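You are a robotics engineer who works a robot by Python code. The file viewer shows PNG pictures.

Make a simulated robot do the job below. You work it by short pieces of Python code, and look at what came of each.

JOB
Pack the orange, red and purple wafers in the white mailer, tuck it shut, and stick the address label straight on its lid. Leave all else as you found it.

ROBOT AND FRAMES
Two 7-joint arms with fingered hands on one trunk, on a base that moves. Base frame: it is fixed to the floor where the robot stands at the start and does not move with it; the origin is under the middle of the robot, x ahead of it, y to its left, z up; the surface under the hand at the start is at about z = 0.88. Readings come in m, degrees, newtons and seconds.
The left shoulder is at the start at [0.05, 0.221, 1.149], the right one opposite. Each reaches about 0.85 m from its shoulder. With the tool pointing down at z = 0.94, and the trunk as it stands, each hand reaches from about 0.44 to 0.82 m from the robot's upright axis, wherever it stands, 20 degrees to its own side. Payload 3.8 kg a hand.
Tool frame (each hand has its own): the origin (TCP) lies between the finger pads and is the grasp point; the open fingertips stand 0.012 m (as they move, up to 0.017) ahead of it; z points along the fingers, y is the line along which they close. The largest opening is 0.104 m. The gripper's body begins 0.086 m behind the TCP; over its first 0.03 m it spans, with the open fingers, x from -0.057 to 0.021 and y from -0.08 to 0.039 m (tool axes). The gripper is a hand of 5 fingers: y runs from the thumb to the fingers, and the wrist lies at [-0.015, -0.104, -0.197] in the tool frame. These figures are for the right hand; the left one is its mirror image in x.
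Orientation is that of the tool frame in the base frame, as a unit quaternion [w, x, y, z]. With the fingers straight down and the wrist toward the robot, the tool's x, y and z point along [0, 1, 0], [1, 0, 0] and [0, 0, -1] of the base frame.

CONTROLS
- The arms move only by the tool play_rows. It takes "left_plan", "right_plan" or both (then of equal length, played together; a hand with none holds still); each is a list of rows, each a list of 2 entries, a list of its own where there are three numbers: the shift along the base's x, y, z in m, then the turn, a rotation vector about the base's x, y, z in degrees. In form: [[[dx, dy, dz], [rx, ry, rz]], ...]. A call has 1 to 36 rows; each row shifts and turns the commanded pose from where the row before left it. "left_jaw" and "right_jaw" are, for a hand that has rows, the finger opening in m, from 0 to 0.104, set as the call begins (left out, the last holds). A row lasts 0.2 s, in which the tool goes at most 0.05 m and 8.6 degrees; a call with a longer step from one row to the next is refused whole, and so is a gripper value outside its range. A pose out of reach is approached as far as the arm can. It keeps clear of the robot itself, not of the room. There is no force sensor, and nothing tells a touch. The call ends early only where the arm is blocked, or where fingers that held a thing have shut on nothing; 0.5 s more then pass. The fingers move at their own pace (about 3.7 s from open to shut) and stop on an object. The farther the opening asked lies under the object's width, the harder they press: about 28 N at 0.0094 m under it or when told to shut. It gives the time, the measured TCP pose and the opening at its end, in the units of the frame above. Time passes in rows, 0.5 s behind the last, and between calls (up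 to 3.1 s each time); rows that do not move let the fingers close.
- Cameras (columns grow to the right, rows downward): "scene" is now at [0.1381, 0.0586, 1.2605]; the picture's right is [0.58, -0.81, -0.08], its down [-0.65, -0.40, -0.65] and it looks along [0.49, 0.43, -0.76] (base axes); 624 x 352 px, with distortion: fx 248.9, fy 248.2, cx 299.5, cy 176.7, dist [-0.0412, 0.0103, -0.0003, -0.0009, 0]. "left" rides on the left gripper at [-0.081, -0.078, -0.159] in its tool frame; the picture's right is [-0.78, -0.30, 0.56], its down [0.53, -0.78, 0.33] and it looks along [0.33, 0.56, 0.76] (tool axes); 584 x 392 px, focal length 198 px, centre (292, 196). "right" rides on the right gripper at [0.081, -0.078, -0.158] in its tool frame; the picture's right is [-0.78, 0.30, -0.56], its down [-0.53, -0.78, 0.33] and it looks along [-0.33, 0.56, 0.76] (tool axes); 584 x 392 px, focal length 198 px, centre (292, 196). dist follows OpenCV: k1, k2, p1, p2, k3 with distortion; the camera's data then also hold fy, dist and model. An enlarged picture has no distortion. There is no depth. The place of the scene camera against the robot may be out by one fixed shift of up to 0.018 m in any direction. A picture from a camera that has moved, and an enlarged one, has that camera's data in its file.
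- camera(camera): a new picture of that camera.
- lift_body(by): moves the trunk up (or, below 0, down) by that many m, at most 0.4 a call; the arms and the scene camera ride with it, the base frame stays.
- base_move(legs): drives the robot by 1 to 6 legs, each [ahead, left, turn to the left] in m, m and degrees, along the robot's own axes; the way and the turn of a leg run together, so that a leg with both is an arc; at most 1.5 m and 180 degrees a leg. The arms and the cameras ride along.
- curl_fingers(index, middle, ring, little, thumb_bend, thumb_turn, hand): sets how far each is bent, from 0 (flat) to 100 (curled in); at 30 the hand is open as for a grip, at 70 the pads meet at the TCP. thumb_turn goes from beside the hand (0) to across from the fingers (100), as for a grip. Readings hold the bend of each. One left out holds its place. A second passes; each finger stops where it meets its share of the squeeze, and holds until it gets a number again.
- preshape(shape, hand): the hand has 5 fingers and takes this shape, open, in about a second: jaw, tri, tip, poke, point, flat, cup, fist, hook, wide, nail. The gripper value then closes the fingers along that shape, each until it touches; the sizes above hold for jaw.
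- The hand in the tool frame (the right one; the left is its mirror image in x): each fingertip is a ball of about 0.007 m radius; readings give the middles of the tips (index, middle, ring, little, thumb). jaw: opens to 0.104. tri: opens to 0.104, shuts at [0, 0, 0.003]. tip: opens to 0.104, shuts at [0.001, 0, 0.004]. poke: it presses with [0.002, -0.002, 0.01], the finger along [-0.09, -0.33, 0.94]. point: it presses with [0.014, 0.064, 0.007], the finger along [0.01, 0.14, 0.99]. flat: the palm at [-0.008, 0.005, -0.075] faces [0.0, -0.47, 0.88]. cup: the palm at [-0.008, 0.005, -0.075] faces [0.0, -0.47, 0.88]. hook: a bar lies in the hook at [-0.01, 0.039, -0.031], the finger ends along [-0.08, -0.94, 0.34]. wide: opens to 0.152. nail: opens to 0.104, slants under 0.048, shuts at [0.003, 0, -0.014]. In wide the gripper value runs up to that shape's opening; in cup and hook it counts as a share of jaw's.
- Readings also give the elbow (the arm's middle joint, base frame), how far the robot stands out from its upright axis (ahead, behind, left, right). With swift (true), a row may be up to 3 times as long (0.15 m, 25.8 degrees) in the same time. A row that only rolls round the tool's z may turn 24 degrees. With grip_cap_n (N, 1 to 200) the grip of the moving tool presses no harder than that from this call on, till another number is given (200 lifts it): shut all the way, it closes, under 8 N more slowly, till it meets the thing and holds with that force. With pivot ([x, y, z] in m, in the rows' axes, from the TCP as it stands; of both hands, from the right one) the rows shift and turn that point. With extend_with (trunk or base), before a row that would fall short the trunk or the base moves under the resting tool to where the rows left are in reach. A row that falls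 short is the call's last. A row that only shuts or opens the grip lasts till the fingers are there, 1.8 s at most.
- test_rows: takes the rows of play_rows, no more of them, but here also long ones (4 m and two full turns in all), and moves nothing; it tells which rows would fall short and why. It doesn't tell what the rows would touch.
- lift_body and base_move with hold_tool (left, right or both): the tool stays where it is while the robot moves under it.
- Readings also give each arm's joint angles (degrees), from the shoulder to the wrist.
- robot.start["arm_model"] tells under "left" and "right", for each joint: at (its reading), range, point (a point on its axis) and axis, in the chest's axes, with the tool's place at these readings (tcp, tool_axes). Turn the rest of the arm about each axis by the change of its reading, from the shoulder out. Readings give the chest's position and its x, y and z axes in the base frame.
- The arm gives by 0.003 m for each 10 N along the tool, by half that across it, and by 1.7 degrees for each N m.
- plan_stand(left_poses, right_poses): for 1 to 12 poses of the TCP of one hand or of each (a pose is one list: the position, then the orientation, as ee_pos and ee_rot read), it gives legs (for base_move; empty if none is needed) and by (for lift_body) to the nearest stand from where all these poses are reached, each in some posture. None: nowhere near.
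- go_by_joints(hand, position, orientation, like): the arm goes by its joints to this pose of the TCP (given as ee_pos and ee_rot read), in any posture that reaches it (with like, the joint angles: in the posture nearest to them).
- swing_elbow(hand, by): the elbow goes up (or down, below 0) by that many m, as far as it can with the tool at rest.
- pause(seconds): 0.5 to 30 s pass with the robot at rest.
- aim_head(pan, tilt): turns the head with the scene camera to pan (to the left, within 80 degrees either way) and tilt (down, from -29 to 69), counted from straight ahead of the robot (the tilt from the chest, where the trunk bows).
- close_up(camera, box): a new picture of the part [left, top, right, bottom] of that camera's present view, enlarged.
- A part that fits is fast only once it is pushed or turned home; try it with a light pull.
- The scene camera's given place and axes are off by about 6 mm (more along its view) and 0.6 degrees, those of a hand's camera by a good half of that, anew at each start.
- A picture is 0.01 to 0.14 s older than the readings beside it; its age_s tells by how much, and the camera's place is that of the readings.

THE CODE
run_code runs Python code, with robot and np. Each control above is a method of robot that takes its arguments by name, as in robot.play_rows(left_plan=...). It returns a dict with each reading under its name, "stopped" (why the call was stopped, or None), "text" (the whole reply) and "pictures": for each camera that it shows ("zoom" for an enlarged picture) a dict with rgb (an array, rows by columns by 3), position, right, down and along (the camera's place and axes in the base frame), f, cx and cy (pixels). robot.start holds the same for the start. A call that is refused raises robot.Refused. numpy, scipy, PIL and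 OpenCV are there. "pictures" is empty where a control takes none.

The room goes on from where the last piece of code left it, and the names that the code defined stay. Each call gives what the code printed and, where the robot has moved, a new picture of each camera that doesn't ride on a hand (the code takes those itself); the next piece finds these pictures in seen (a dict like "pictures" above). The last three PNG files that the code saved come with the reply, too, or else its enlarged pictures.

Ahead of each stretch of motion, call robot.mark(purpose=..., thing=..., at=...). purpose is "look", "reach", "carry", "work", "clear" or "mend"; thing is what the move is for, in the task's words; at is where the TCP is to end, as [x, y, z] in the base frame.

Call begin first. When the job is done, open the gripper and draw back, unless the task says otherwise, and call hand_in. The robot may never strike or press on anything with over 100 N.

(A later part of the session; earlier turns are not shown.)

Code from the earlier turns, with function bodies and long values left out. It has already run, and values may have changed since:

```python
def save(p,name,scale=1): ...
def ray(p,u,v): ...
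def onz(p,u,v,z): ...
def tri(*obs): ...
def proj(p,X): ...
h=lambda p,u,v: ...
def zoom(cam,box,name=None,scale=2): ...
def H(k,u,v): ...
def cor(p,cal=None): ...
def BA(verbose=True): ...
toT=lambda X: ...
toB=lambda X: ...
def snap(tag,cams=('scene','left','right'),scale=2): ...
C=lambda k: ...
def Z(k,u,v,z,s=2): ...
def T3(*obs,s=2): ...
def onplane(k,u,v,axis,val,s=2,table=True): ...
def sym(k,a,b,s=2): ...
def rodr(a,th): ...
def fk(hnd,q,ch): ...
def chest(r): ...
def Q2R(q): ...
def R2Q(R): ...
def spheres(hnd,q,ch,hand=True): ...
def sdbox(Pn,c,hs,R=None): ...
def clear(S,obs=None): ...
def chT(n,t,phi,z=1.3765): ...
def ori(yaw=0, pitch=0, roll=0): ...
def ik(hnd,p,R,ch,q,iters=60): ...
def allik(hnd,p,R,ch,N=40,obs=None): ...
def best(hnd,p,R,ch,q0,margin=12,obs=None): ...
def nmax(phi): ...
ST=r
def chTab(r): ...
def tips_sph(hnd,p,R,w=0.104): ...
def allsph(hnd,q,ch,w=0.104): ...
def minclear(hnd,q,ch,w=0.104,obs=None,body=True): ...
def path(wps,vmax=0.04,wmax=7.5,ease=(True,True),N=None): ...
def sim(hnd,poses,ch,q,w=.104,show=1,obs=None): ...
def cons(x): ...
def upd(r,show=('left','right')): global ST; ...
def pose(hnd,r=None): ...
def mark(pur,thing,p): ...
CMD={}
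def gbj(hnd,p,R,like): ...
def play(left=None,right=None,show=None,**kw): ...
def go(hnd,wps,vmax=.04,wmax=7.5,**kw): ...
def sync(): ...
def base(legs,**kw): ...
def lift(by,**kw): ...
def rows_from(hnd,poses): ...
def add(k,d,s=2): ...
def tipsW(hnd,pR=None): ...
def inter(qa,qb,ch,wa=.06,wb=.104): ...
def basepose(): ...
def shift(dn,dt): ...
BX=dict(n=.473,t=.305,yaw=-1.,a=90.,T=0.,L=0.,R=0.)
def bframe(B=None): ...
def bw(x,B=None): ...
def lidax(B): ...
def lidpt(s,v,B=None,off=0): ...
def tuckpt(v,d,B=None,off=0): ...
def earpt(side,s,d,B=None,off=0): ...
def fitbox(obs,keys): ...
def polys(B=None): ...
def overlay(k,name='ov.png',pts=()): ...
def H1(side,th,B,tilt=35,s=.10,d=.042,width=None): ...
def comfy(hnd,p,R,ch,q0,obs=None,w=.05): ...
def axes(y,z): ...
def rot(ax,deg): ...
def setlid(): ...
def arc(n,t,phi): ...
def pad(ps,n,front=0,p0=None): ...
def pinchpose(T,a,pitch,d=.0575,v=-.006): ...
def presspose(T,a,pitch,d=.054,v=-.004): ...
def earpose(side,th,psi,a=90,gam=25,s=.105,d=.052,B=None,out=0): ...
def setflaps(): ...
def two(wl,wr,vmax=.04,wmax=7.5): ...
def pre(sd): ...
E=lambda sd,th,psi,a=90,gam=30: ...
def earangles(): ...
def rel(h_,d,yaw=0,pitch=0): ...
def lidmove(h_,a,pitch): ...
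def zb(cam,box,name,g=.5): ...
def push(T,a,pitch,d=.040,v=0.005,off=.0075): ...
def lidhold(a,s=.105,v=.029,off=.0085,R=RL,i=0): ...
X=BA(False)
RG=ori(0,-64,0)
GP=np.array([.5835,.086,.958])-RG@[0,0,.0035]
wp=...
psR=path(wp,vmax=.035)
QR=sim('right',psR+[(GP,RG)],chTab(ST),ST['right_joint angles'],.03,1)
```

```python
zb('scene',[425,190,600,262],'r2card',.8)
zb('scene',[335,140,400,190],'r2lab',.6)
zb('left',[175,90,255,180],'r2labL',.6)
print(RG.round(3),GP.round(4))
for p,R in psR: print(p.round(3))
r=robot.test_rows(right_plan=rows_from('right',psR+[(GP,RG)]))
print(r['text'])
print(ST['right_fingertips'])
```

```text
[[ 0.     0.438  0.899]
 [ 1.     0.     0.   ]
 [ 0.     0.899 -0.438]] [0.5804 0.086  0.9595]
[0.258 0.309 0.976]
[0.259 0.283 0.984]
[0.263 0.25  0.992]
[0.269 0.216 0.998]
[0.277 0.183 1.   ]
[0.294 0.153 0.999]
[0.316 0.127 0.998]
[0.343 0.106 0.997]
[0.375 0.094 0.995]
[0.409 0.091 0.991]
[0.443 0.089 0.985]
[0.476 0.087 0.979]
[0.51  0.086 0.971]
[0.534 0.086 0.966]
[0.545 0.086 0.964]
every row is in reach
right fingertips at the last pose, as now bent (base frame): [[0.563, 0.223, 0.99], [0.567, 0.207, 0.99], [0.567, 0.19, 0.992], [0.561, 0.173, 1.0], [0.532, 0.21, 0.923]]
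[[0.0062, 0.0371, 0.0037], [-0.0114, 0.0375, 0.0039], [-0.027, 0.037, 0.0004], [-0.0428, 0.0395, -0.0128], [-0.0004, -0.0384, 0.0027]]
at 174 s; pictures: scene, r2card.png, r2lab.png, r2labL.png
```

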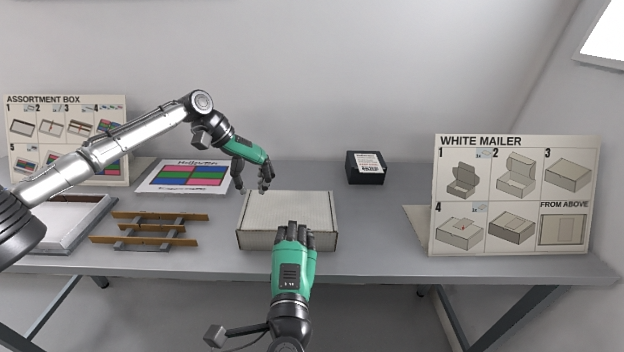

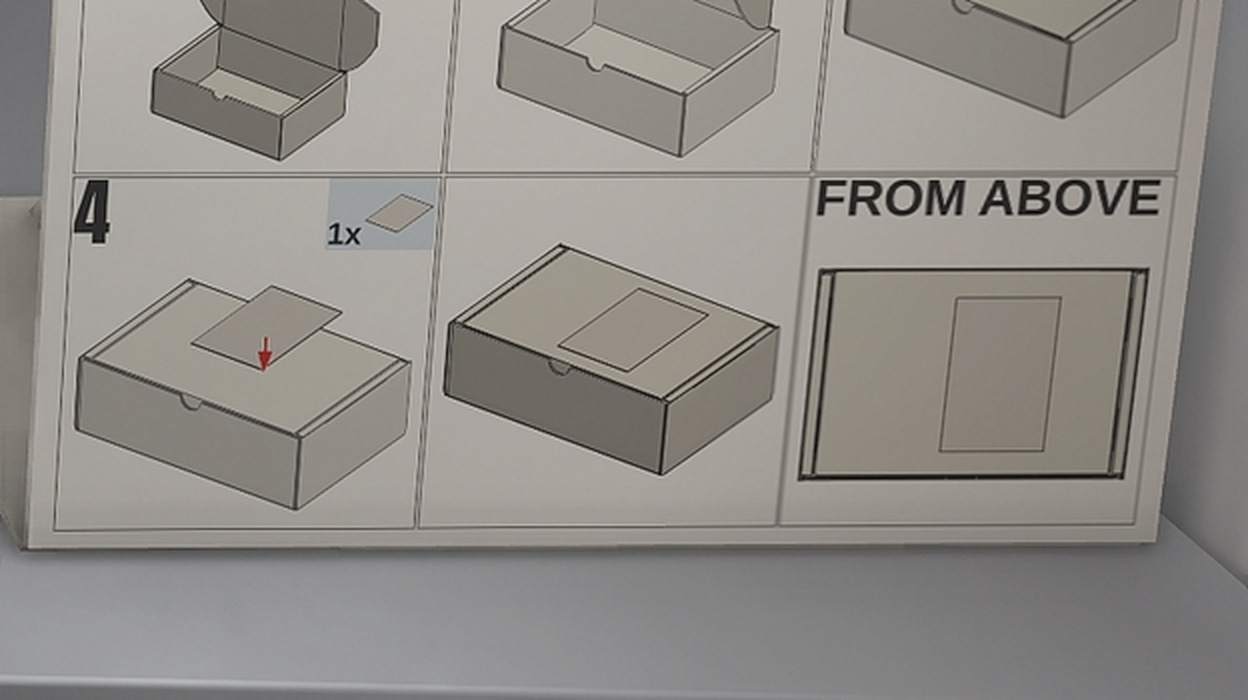

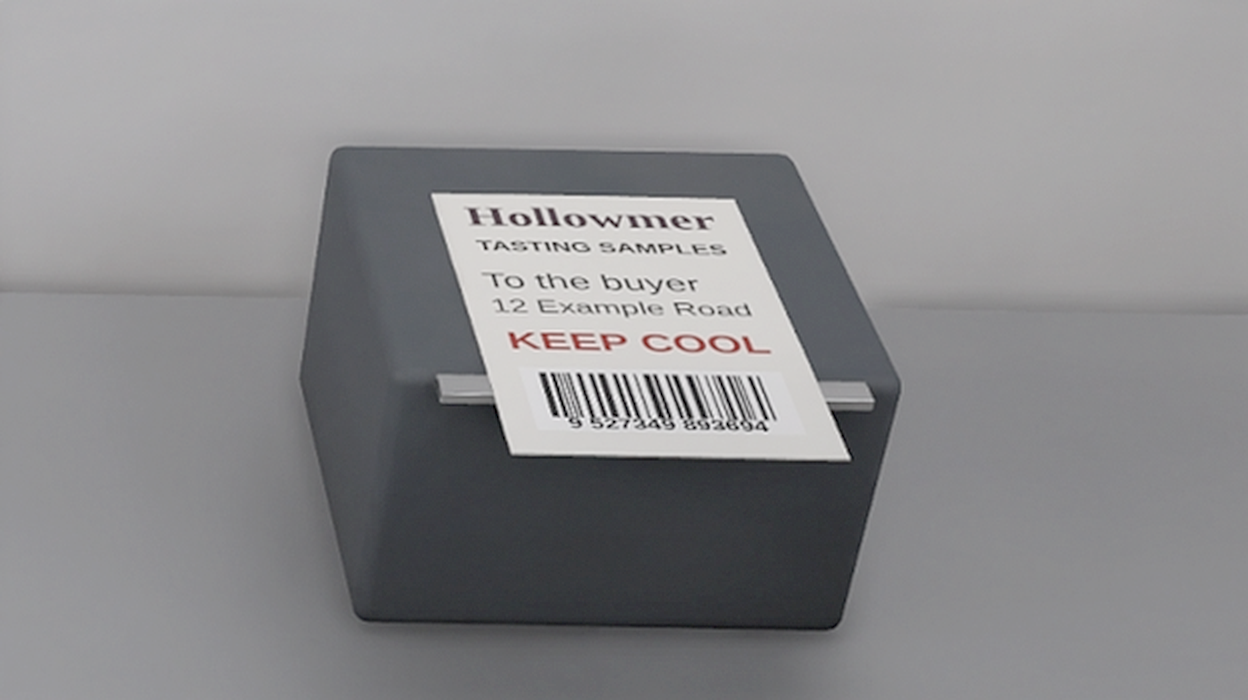

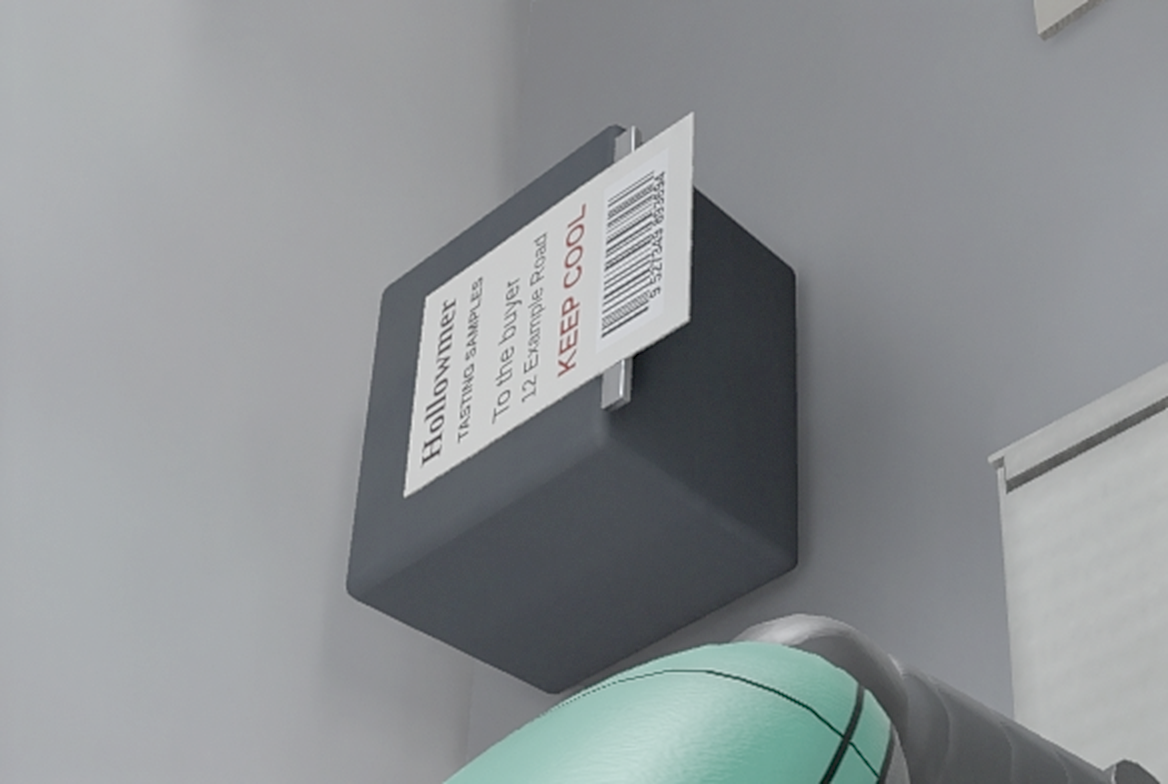

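```python
import cv2
H=cv2.getPerspectiveTransform(np.float32([[820,269],[1149,268],[1124,479],[798,479]]),np.float32([[-.1195,.0765],[.1195,.0765],[.1195,-.0765],[-.1195,-.0765]]))
print(cv2.perspectiveTransform(np.float32([[[957,297],[1061,297],[1044,451],[940,451]]]),H).round(4))
zb('left',[250,90,410,290],'r3lid',1.0)
mark('reach','address label',GP)
r=play(right=psR,right_jaw=.03)
print(tipsW('right').round(4))
snap('r3',['right'])
zb('scene',[325,135,415,205],'r3lab',.6)
zb('left',[170,70,290,190],'r3labL',.6)
```

```text
[[[-0.0174  0.056 ]
  [ 0.0582  0.0558]
  [ 0.0587 -0.056 ]
  [-0.0174 -0.056 ]]]
t 177.9 base [-0.202   0.3024] 0.3 chest [-0.2178  0.3003  1.2609]
right [0.5437 0.0857 0.9616] ypr [ -0.3 -64.3   0.5] w 0.0293 q [54.9, 28.1, -77.0, 52.0, -75.3, -43.4, 145.3] elb [ 0.044 -0.03   1.097] (0.013, 'box', 27)
[[0.5569 0.092  0.9801]
 [0.5567 0.0743 0.9797]
 [0.5539 0.0582 0.9825]
 [0.543  0.0428 0.9895]
 [0.536  0.086  0.9393]]
at 178 s; pictures: scene, r3r.png, r3lab.png, r3labL.png
```

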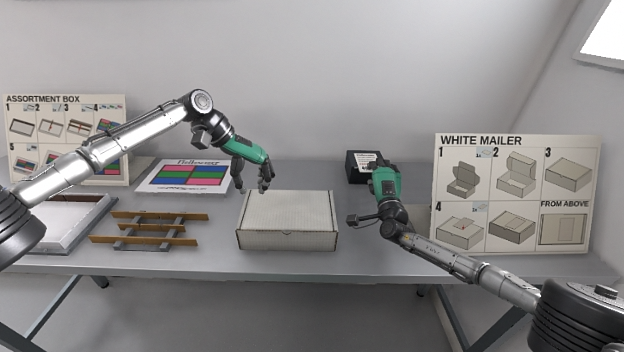

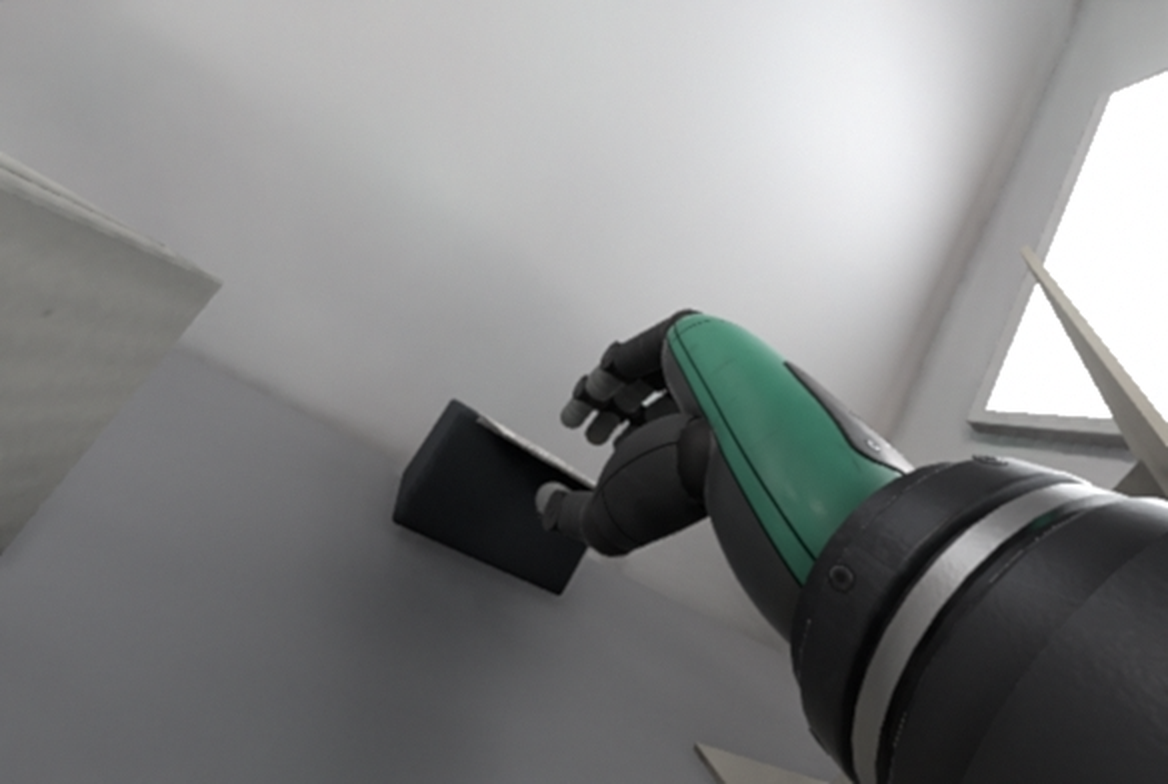

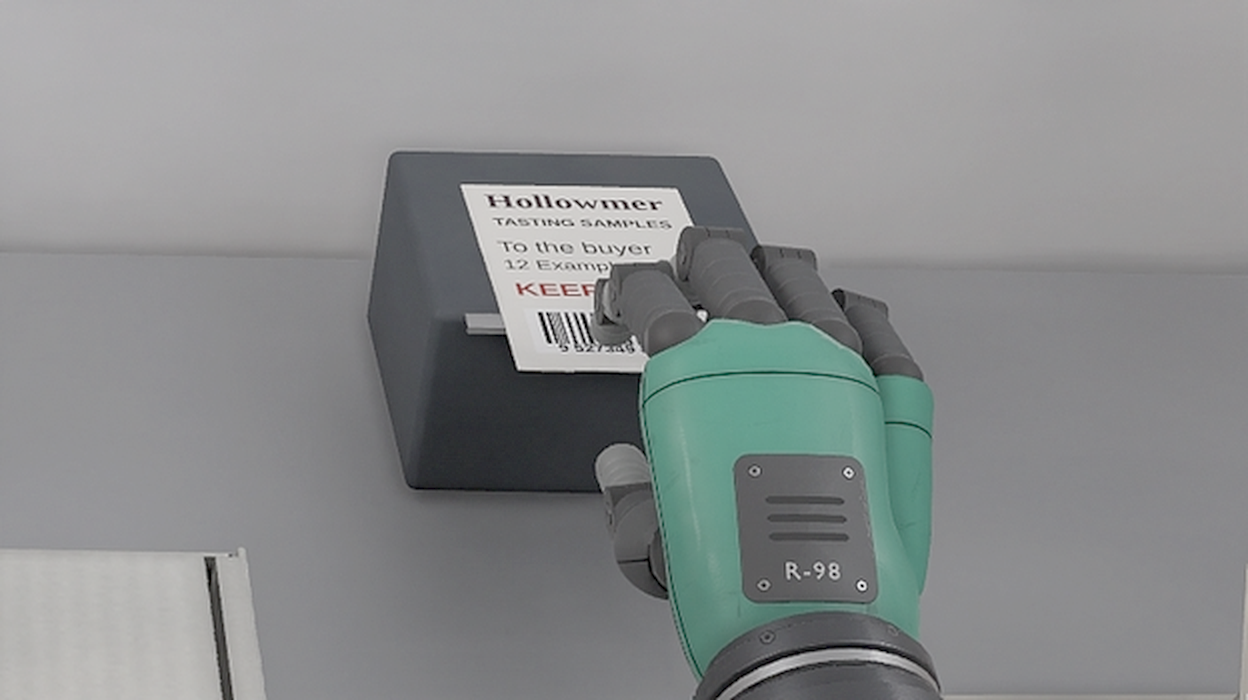

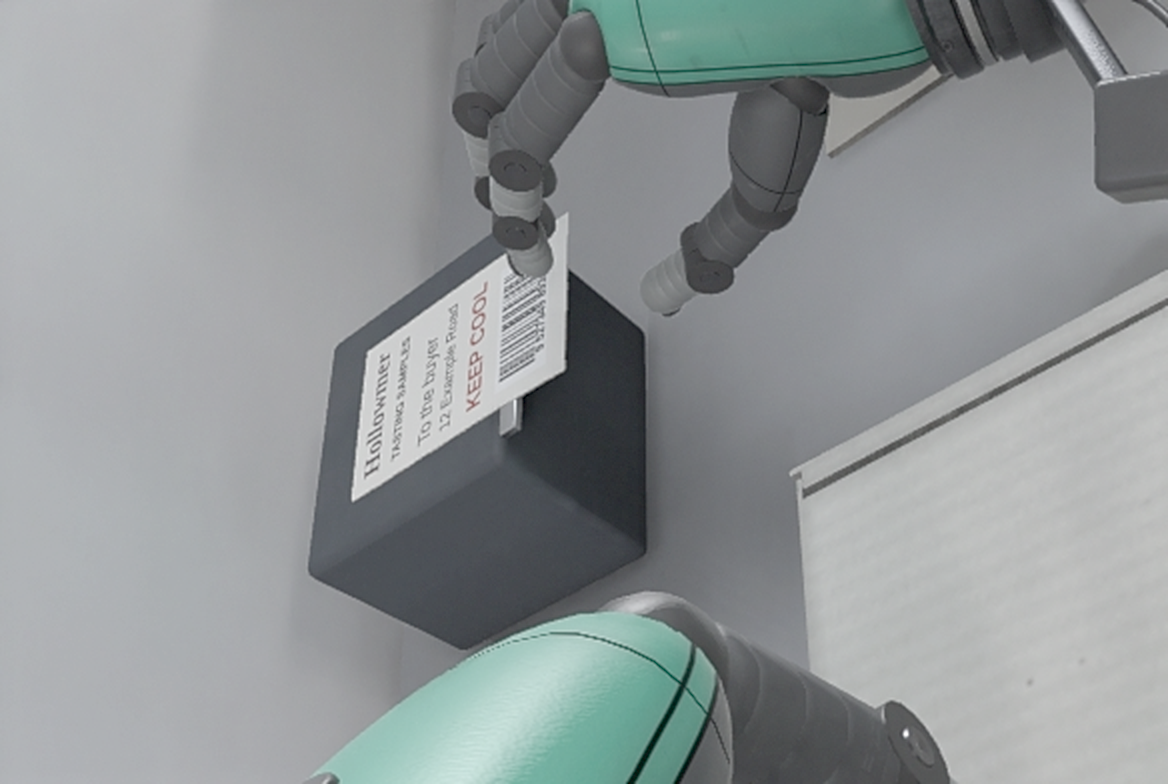

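```python
zb('right',[205,180,325,280],'r4labR',.6)
print('thumb',T3(('r3lab',618,466),('r3labL',662,293)))
print('index',T3(('r3lab',611,327),('r3labL',533,260)))
print('FL',T3(('r3lab',518,371),('r3labL',566,371)))
print('BL',T3(('r3lab',461,184),('r3labL',353,501)))
for k in ['r3lab','r3labL','r4labR']:
    print(k,[ (proj(C(k),toB(p))*2).round() for p in tipsW('right')[[0,4]]],(proj(C(k),toB(np.array([.5728,.121,.9574])))*2).round())
```

```text
thumb (array([0.5385, 0.094 , 0.9475]), array([0.0015, 0.0015]))
index (array([0.5589, 0.0985, 0.9855]), array([0.0018, 0.0018]))
FL (array([0.5702, 0.1211, 0.9608]), array([0.0016, 0.0016]))
BL (array([0.6805, 0.1217, 0.9641]), array([0.0011, 0.0011]))
r3lab [array([[631., 340.]]), array([[643., 488.]])] [[516. 370.]]
r3labL [array([[556., 256.]]), array([[688., 289.]])] [[573. 382.]]
r4labR [array([[774., 242.]]), array([[706., 578.]])] [[484. 267.]]
at 178 s; pictures: r4labR.png
```

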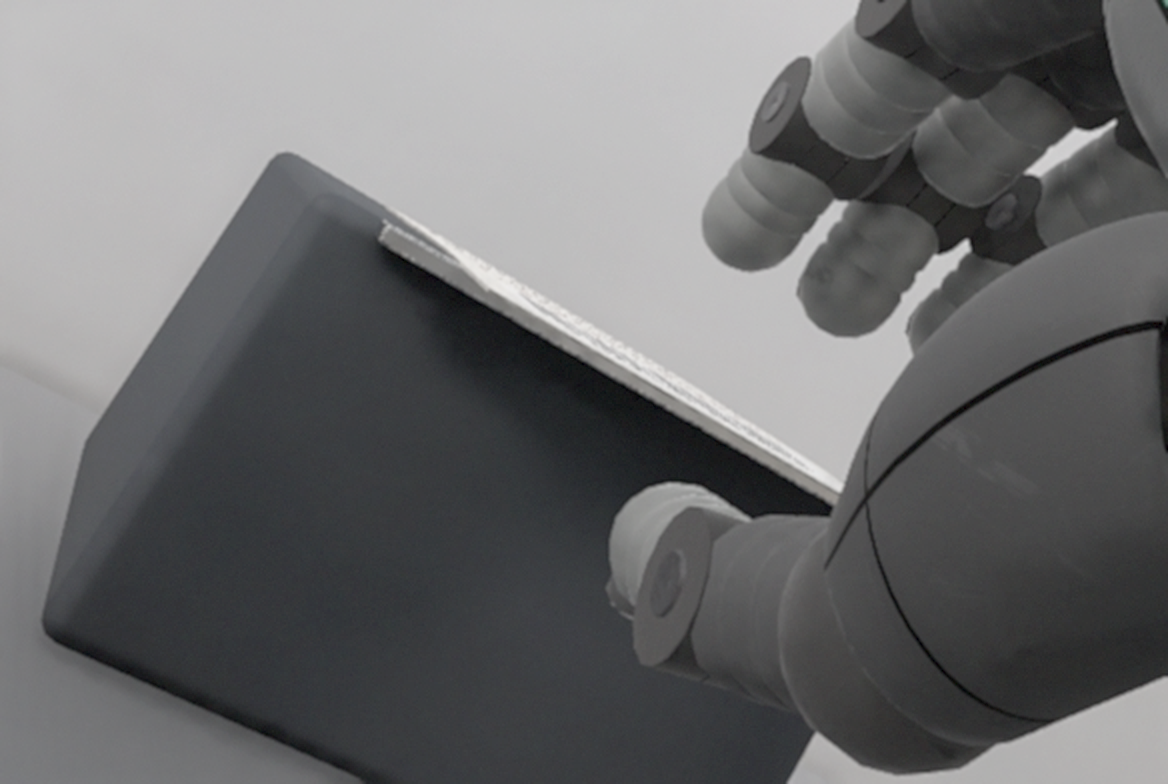

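```python
GP=np.array([.5815,.080,.9570])-RG@np.array([0,0,.0035])
mark('reach','address label',GP)
ps=path([CMD['right'],(GP,RG)],vmax=.015)
print(robot.test_rows(right_plan=rows_from('right',ps))['text'][:200])
r=play(right=ps,right_jaw=.018)
print(tipsW('right').round(4))
zb('right',[205,180,325,280],'r5labR',.6)
zb('scene',[325,135,415,205],'r5lab',.6)
zb('left',[170,80,270,170],'r5labL',.6)
```

```text
every row is in reach
right fingertips at the last pose, as now bent (base frame): [[0.556, 0.216, 0.975], [0.56, 0.199, 0.975], [0.56, 0.183, 0.978], [0.554, 0.165, 0.985], [0.537, 0.205, 0.935]]
t 178.8 base [-0.202   0.3024] 0.3 chest [-0.2176  0.3008  1.2609]
right [0.5775 0.0814 0.9555] ypr [ -0.3 -64.3   0.5] w 0.0182 q [59.8, 17.1, -81.3, 29.4, -83.7, -41.2, 161.2] elb [0.068 0.023 1.109] (0.011, 'disp', 32)
[[0.5882 0.087  0.968 ]
 [0.5884 0.071  0.9678]
 [0.5855 0.0542 0.971 ]
 [0.5747 0.0386 0.9763]
 [0.5729 0.082  0.9394]]
at 179 s; pictures: scene, r5labR.png, r5lab.png, r5labL.png
```

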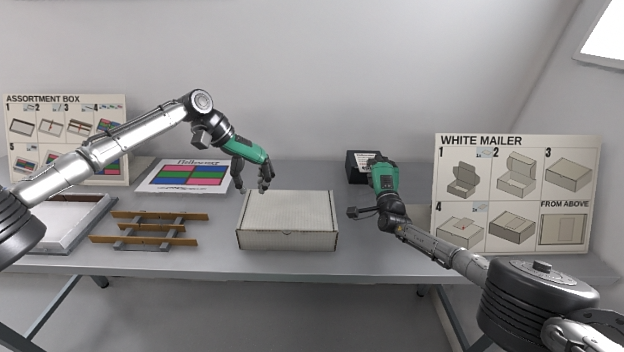

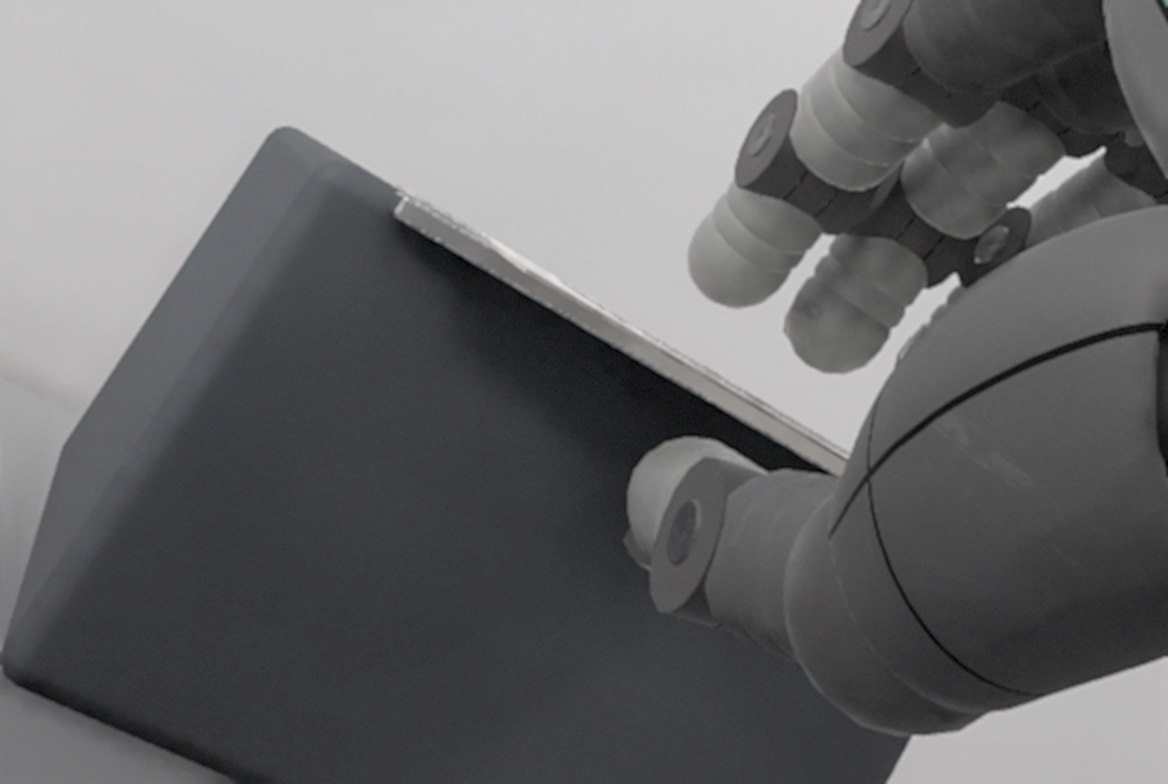

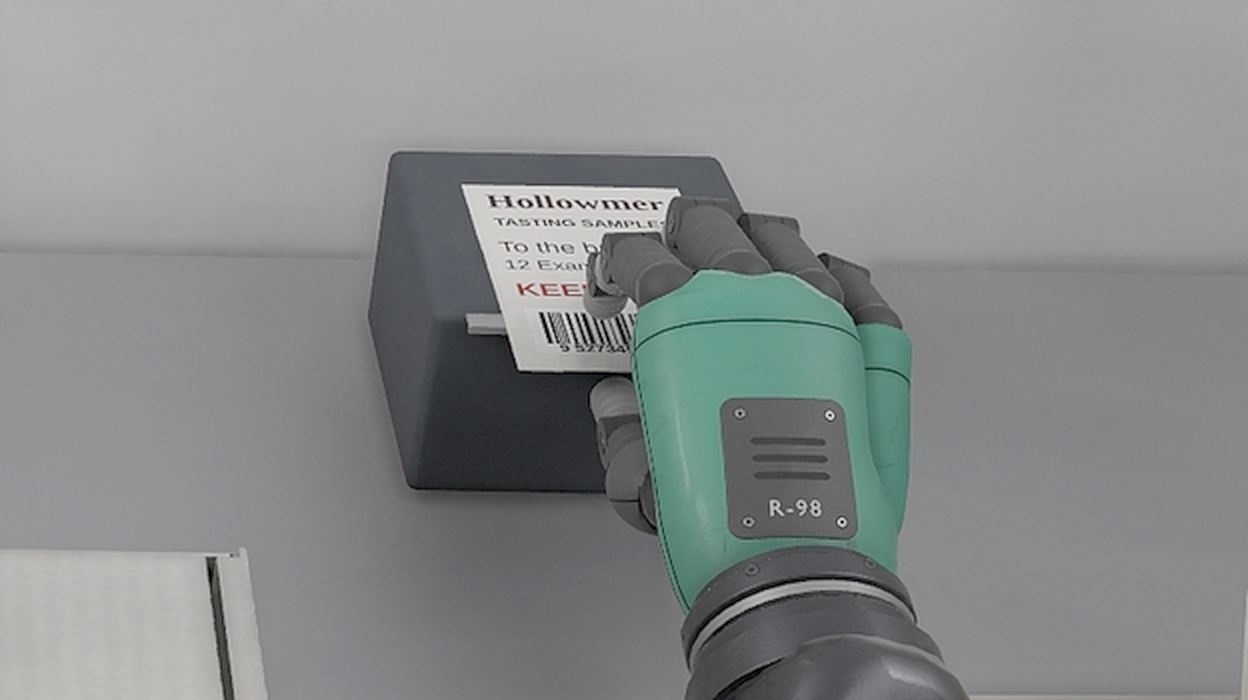

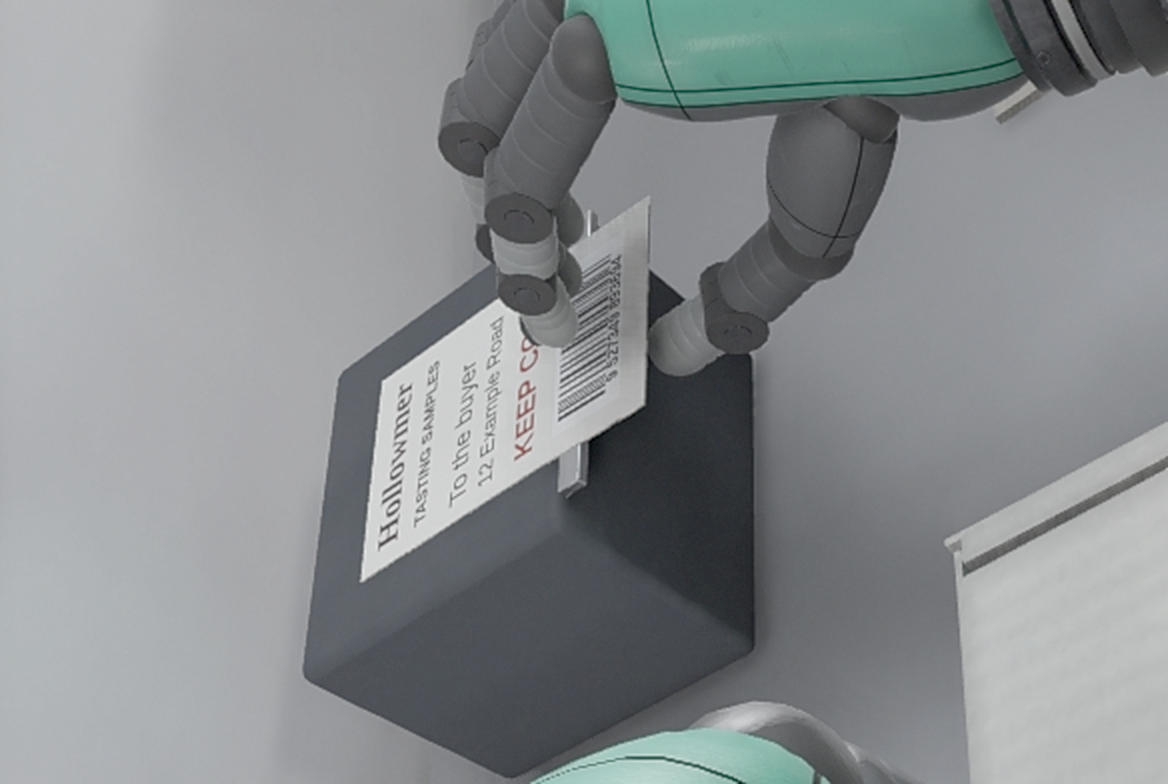

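```python
print('thumb',T3(('r5lab',612,398),('r5labL',675,349)))
print('index',T3(('r5lab',606,298),('r5labL',552,324)))
print('FL',T3(('r5lab',519,371),('r5labL',644,408)))
print('plate',T3(('r5lab',468,326),('r5labL',568,494)))
r=play(right=[CMD['right']],right_jaw=0.0,grip_cap_n=12)
print(tipsW('right').round(4)); print(ST['right_fingertips'])
print(r['text'][:1500])
zb('right',[205,180,325,280],'r6labR',.6)
zb('scene',[325,135,415,205],'r6lab',.6)
zb('left',[170,80,270,170],'r6labL',.6)
```

```text
thumb (array([0.5741, 0.0888, 0.9484]), array([0.0016, 0.0016]))
index (array([0.5901, 0.0921, 0.9758]), array([0.0014, 0.0014]))
FL (array([0.5715, 0.1207, 0.9604]), array([0.0019, 0.0019]))
plate (array([0.6008, 0.1316, 0.9584]), array([0.0024, 0.0024]))
t 180.5 base [-0.202   0.3024] 0.3 chest [-0.2181  0.3006  1.2609]
right [0.5772 0.0801 0.9588] ypr [ -0.2 -64.6  -0.1] w 0.0 q [59.7, 17.2, -81.1, 29.8, -83.6, -41.4, 160.5] elb [0.068 0.023 1.109] (0.012, 'disp', 32)
[[0.5835 0.0866 0.9625]
 [0.5834 0.0692 0.9636]
 [0.5801 0.0529 0.9622]
 [0.5674 0.0372 0.9669]
 [0.5776 0.08   0.9531]]
[[0.0066, 0.006, 0.004], [-0.0108, 0.007, 0.0035], [-0.0271, 0.0043, 0.0012], [-0.0429, 0.0031, -0.0122], [0.0, -0.005, 0.0028]]
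time: 180.5
left_ee_pos: [0.2851, 0.4882, 1.0238]
left_ee_rot: [-0.028, 0.969, 0.243, -0.024]
left_width: 0.0262
left_shape: jaw
left_bend: [60.0, 60.0, 60.0, 60.0, 60.0, 100.0]
left_fingertips: [[-0.0053, 0.0202, 0.0041], [0.0113, 0.0199, 0.0031], [0.0272, 0.0209, 0.0], [0.0418, 0.0222, -0.0115], [0.0001, -0.0201, 0.0028]]
left_joint angles: [78.5, 28.7, -69.7, 61.0, 98.2, -73.8, -47.7]
left_elbow: [-0.0593, 0.6434, 1.2049]
right_ee_pos: [0.5448, 0.2069, 0.9588]
right_ee_rot: [0.334, 0.528, 0.66, 0.417]
right_width: 0.0
right_shape: jaw
right_bend: [70.0, 70.0, 70.0, 71.0, 70.0, 100.0]
right_fingertips: [[0.0066, 0.006, 0.004], [-0.0108, 0.007, 0.0035], [-0.0271, 0.0043, 0.0012], [-0.0429, 0.0031, -0.0122], [0.0, -0.005, 0.0028]]
right_joint angles: [59.7, 17.2, -81.1, 29.8, -83.6, -41.4, 160.5]
right_elbow: [0.0614, 0.0379, 1.1089]
right joints allow a turn about the tool's z of: [90.0, -50.0]
trunk travel left (down, up): [-0.332, 0.125]
robot x, y, heading: [-0.2644, 0.2497, 13.2]
stands out: [0.792, 0.392, 0.413, 0.348]
chest position: [-0.2797, 0.2443, 1.2609]
chest axes: [[0.9721, 0.2305, -0.0425], [-0.2307, 0.973, -0.0002], [0.0413, 0.01, 0.9991]]
head pan, tilt: [0.1, 33.0]
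at 181 s; pictures: scene, r6labR.png, r6lab.png, r6labL.png
```

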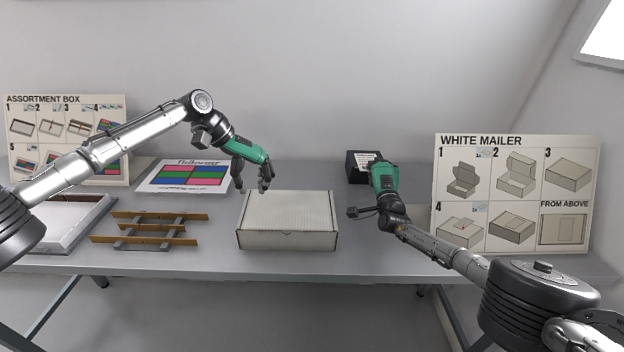

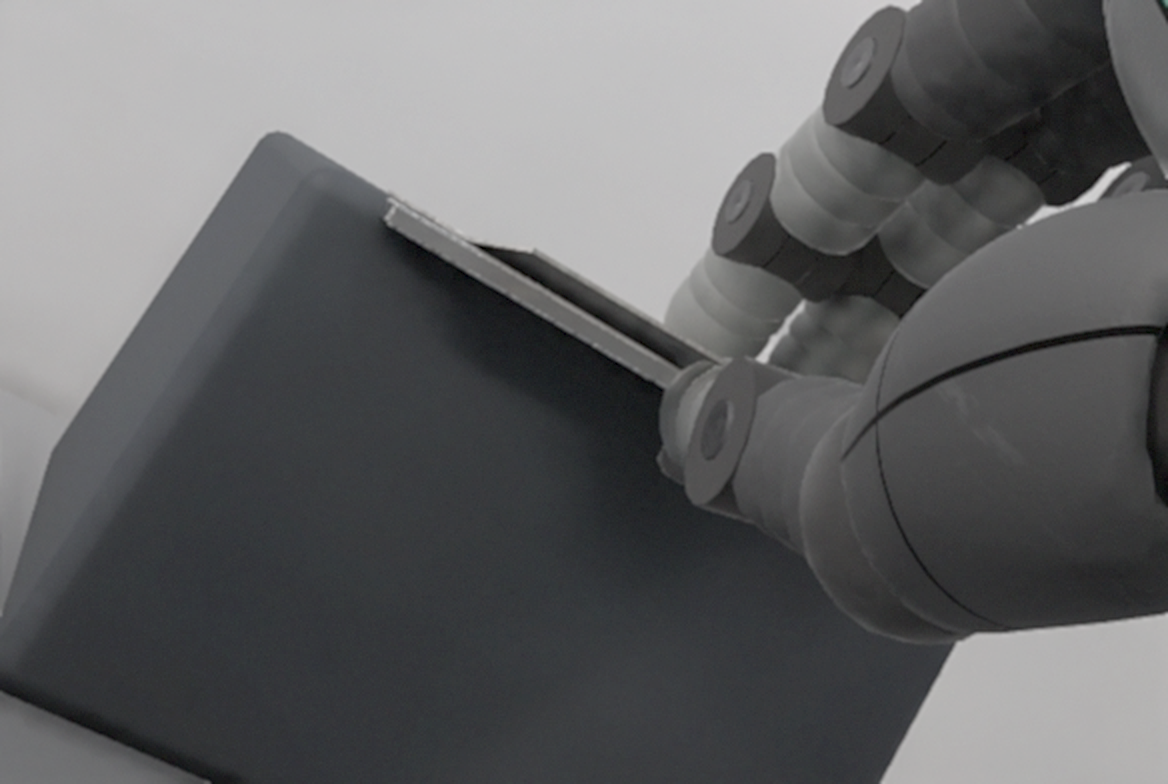

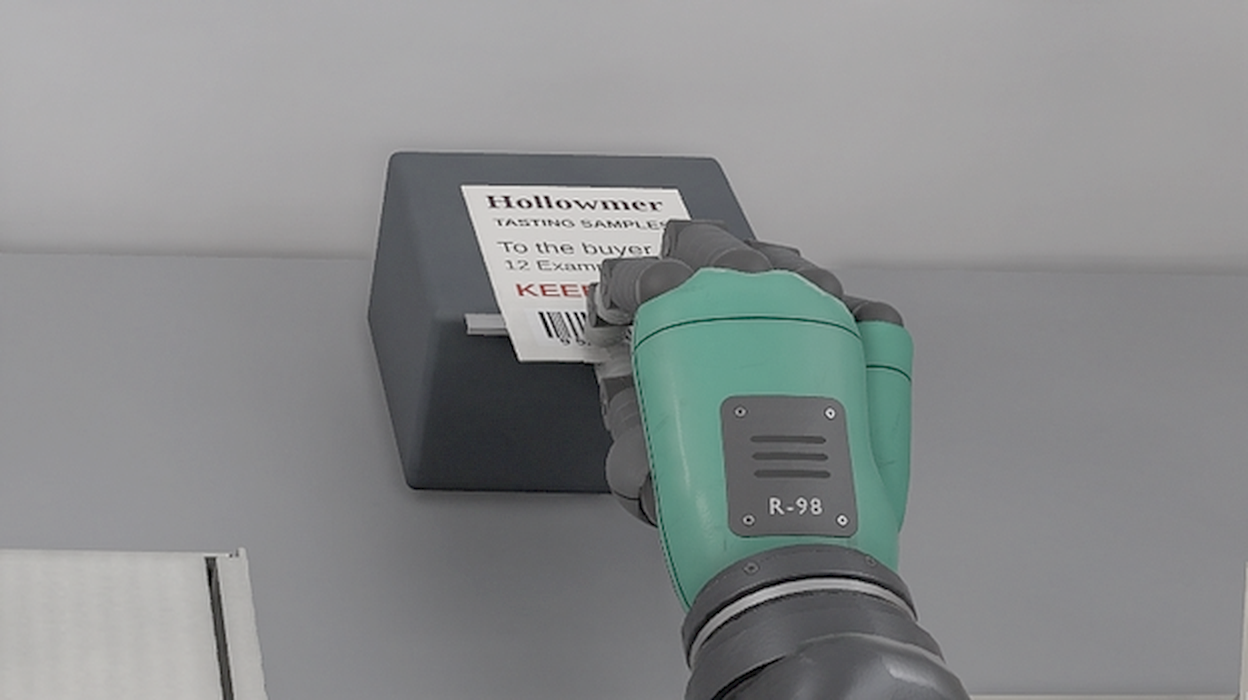

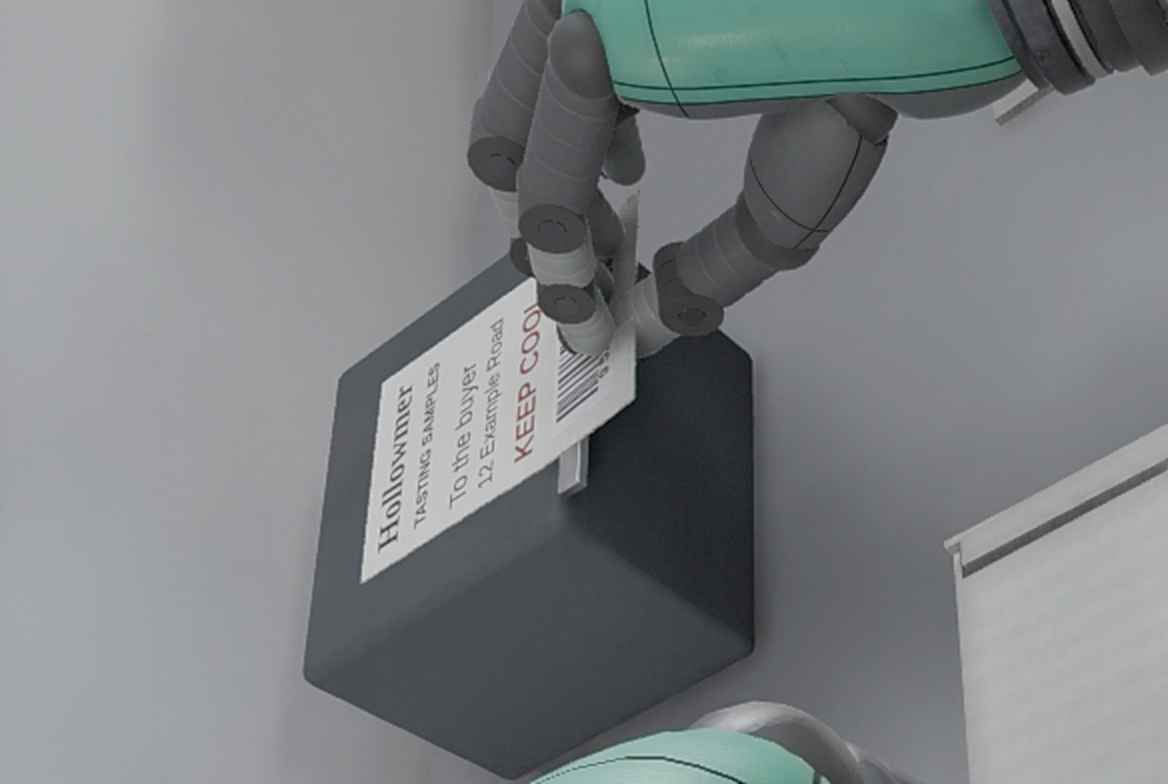

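```python
p0=CMD['right'][0]
ps=path([CMD['right'],(p0+[.012,0,.048],RG),(p0+[.012,0,.072],RG)],vmax=.009)
tr=robot.test_rows(right_plan=rows_from('right',ps));print(tr['text'][:300])
sim('right',ps,chTab(ST),np.array(ST['right_joint angles']),0.0,3)
if tr['text'].startswith('every row'):
    mark('work','address label',ps[-1][0])
    r=play(right=ps)
    zb('right',[185,160,345,300],'r7labR',.6)
    zb('scene',[320,115,420,200],'r7lab',.6)
    zb('left',[150,60,270,170],'r7labL',.6)
```

```text
every row is in reach
right fingertips at the last pose, as now bent (base frame): [[0.56, 0.216, 1.033], [0.565, 0.2, 1.034], [0.565, 0.183, 1.033], [0.557, 0.165, 1.037], [0.557, 0.21, 1.023]]
0 [0.58  0.08  0.962] [ 60.  17. -81.  30. -83. -40. 160.] 0.0 (0.01, 'disp', 32) [0.07 0.02 1.11]
3 [0.588 0.08  0.986] [ 62.  20. -79.  34. -81. -38. 156.] 0.0 (0.018, 'disp', 35) [0.07 0.01 1.12]
6 [0.59  0.08  1.012] [ 62.  23. -76.  42. -77. -36. 149.] 0.0 (0.024, 'card', 22) [ 0.07 -0.01  1.13]
9 [0.59  0.08  1.031] [ 63.  26. -75.  46. -73. -35. 144.] 0.0 (0.026, 'card', 22) [ 0.07 -0.02  1.13]
t 182.8 base [-0.202   0.3024] 0.3 chest [-0.2179  0.3003  1.2609]
right [0.5898 0.0801 1.0305] ypr [ -0.6 -64.2   0.7] w 0.0 q [62.1, 25.8, -73.9, 47.0, -73.4, -35.0, 143.1] elb [ 0.066 -0.018  1.126] (0.026, 'card', 22)
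at 183 s; pictures: scene, r7labR.png, r7lab.png, r7labL.png
```

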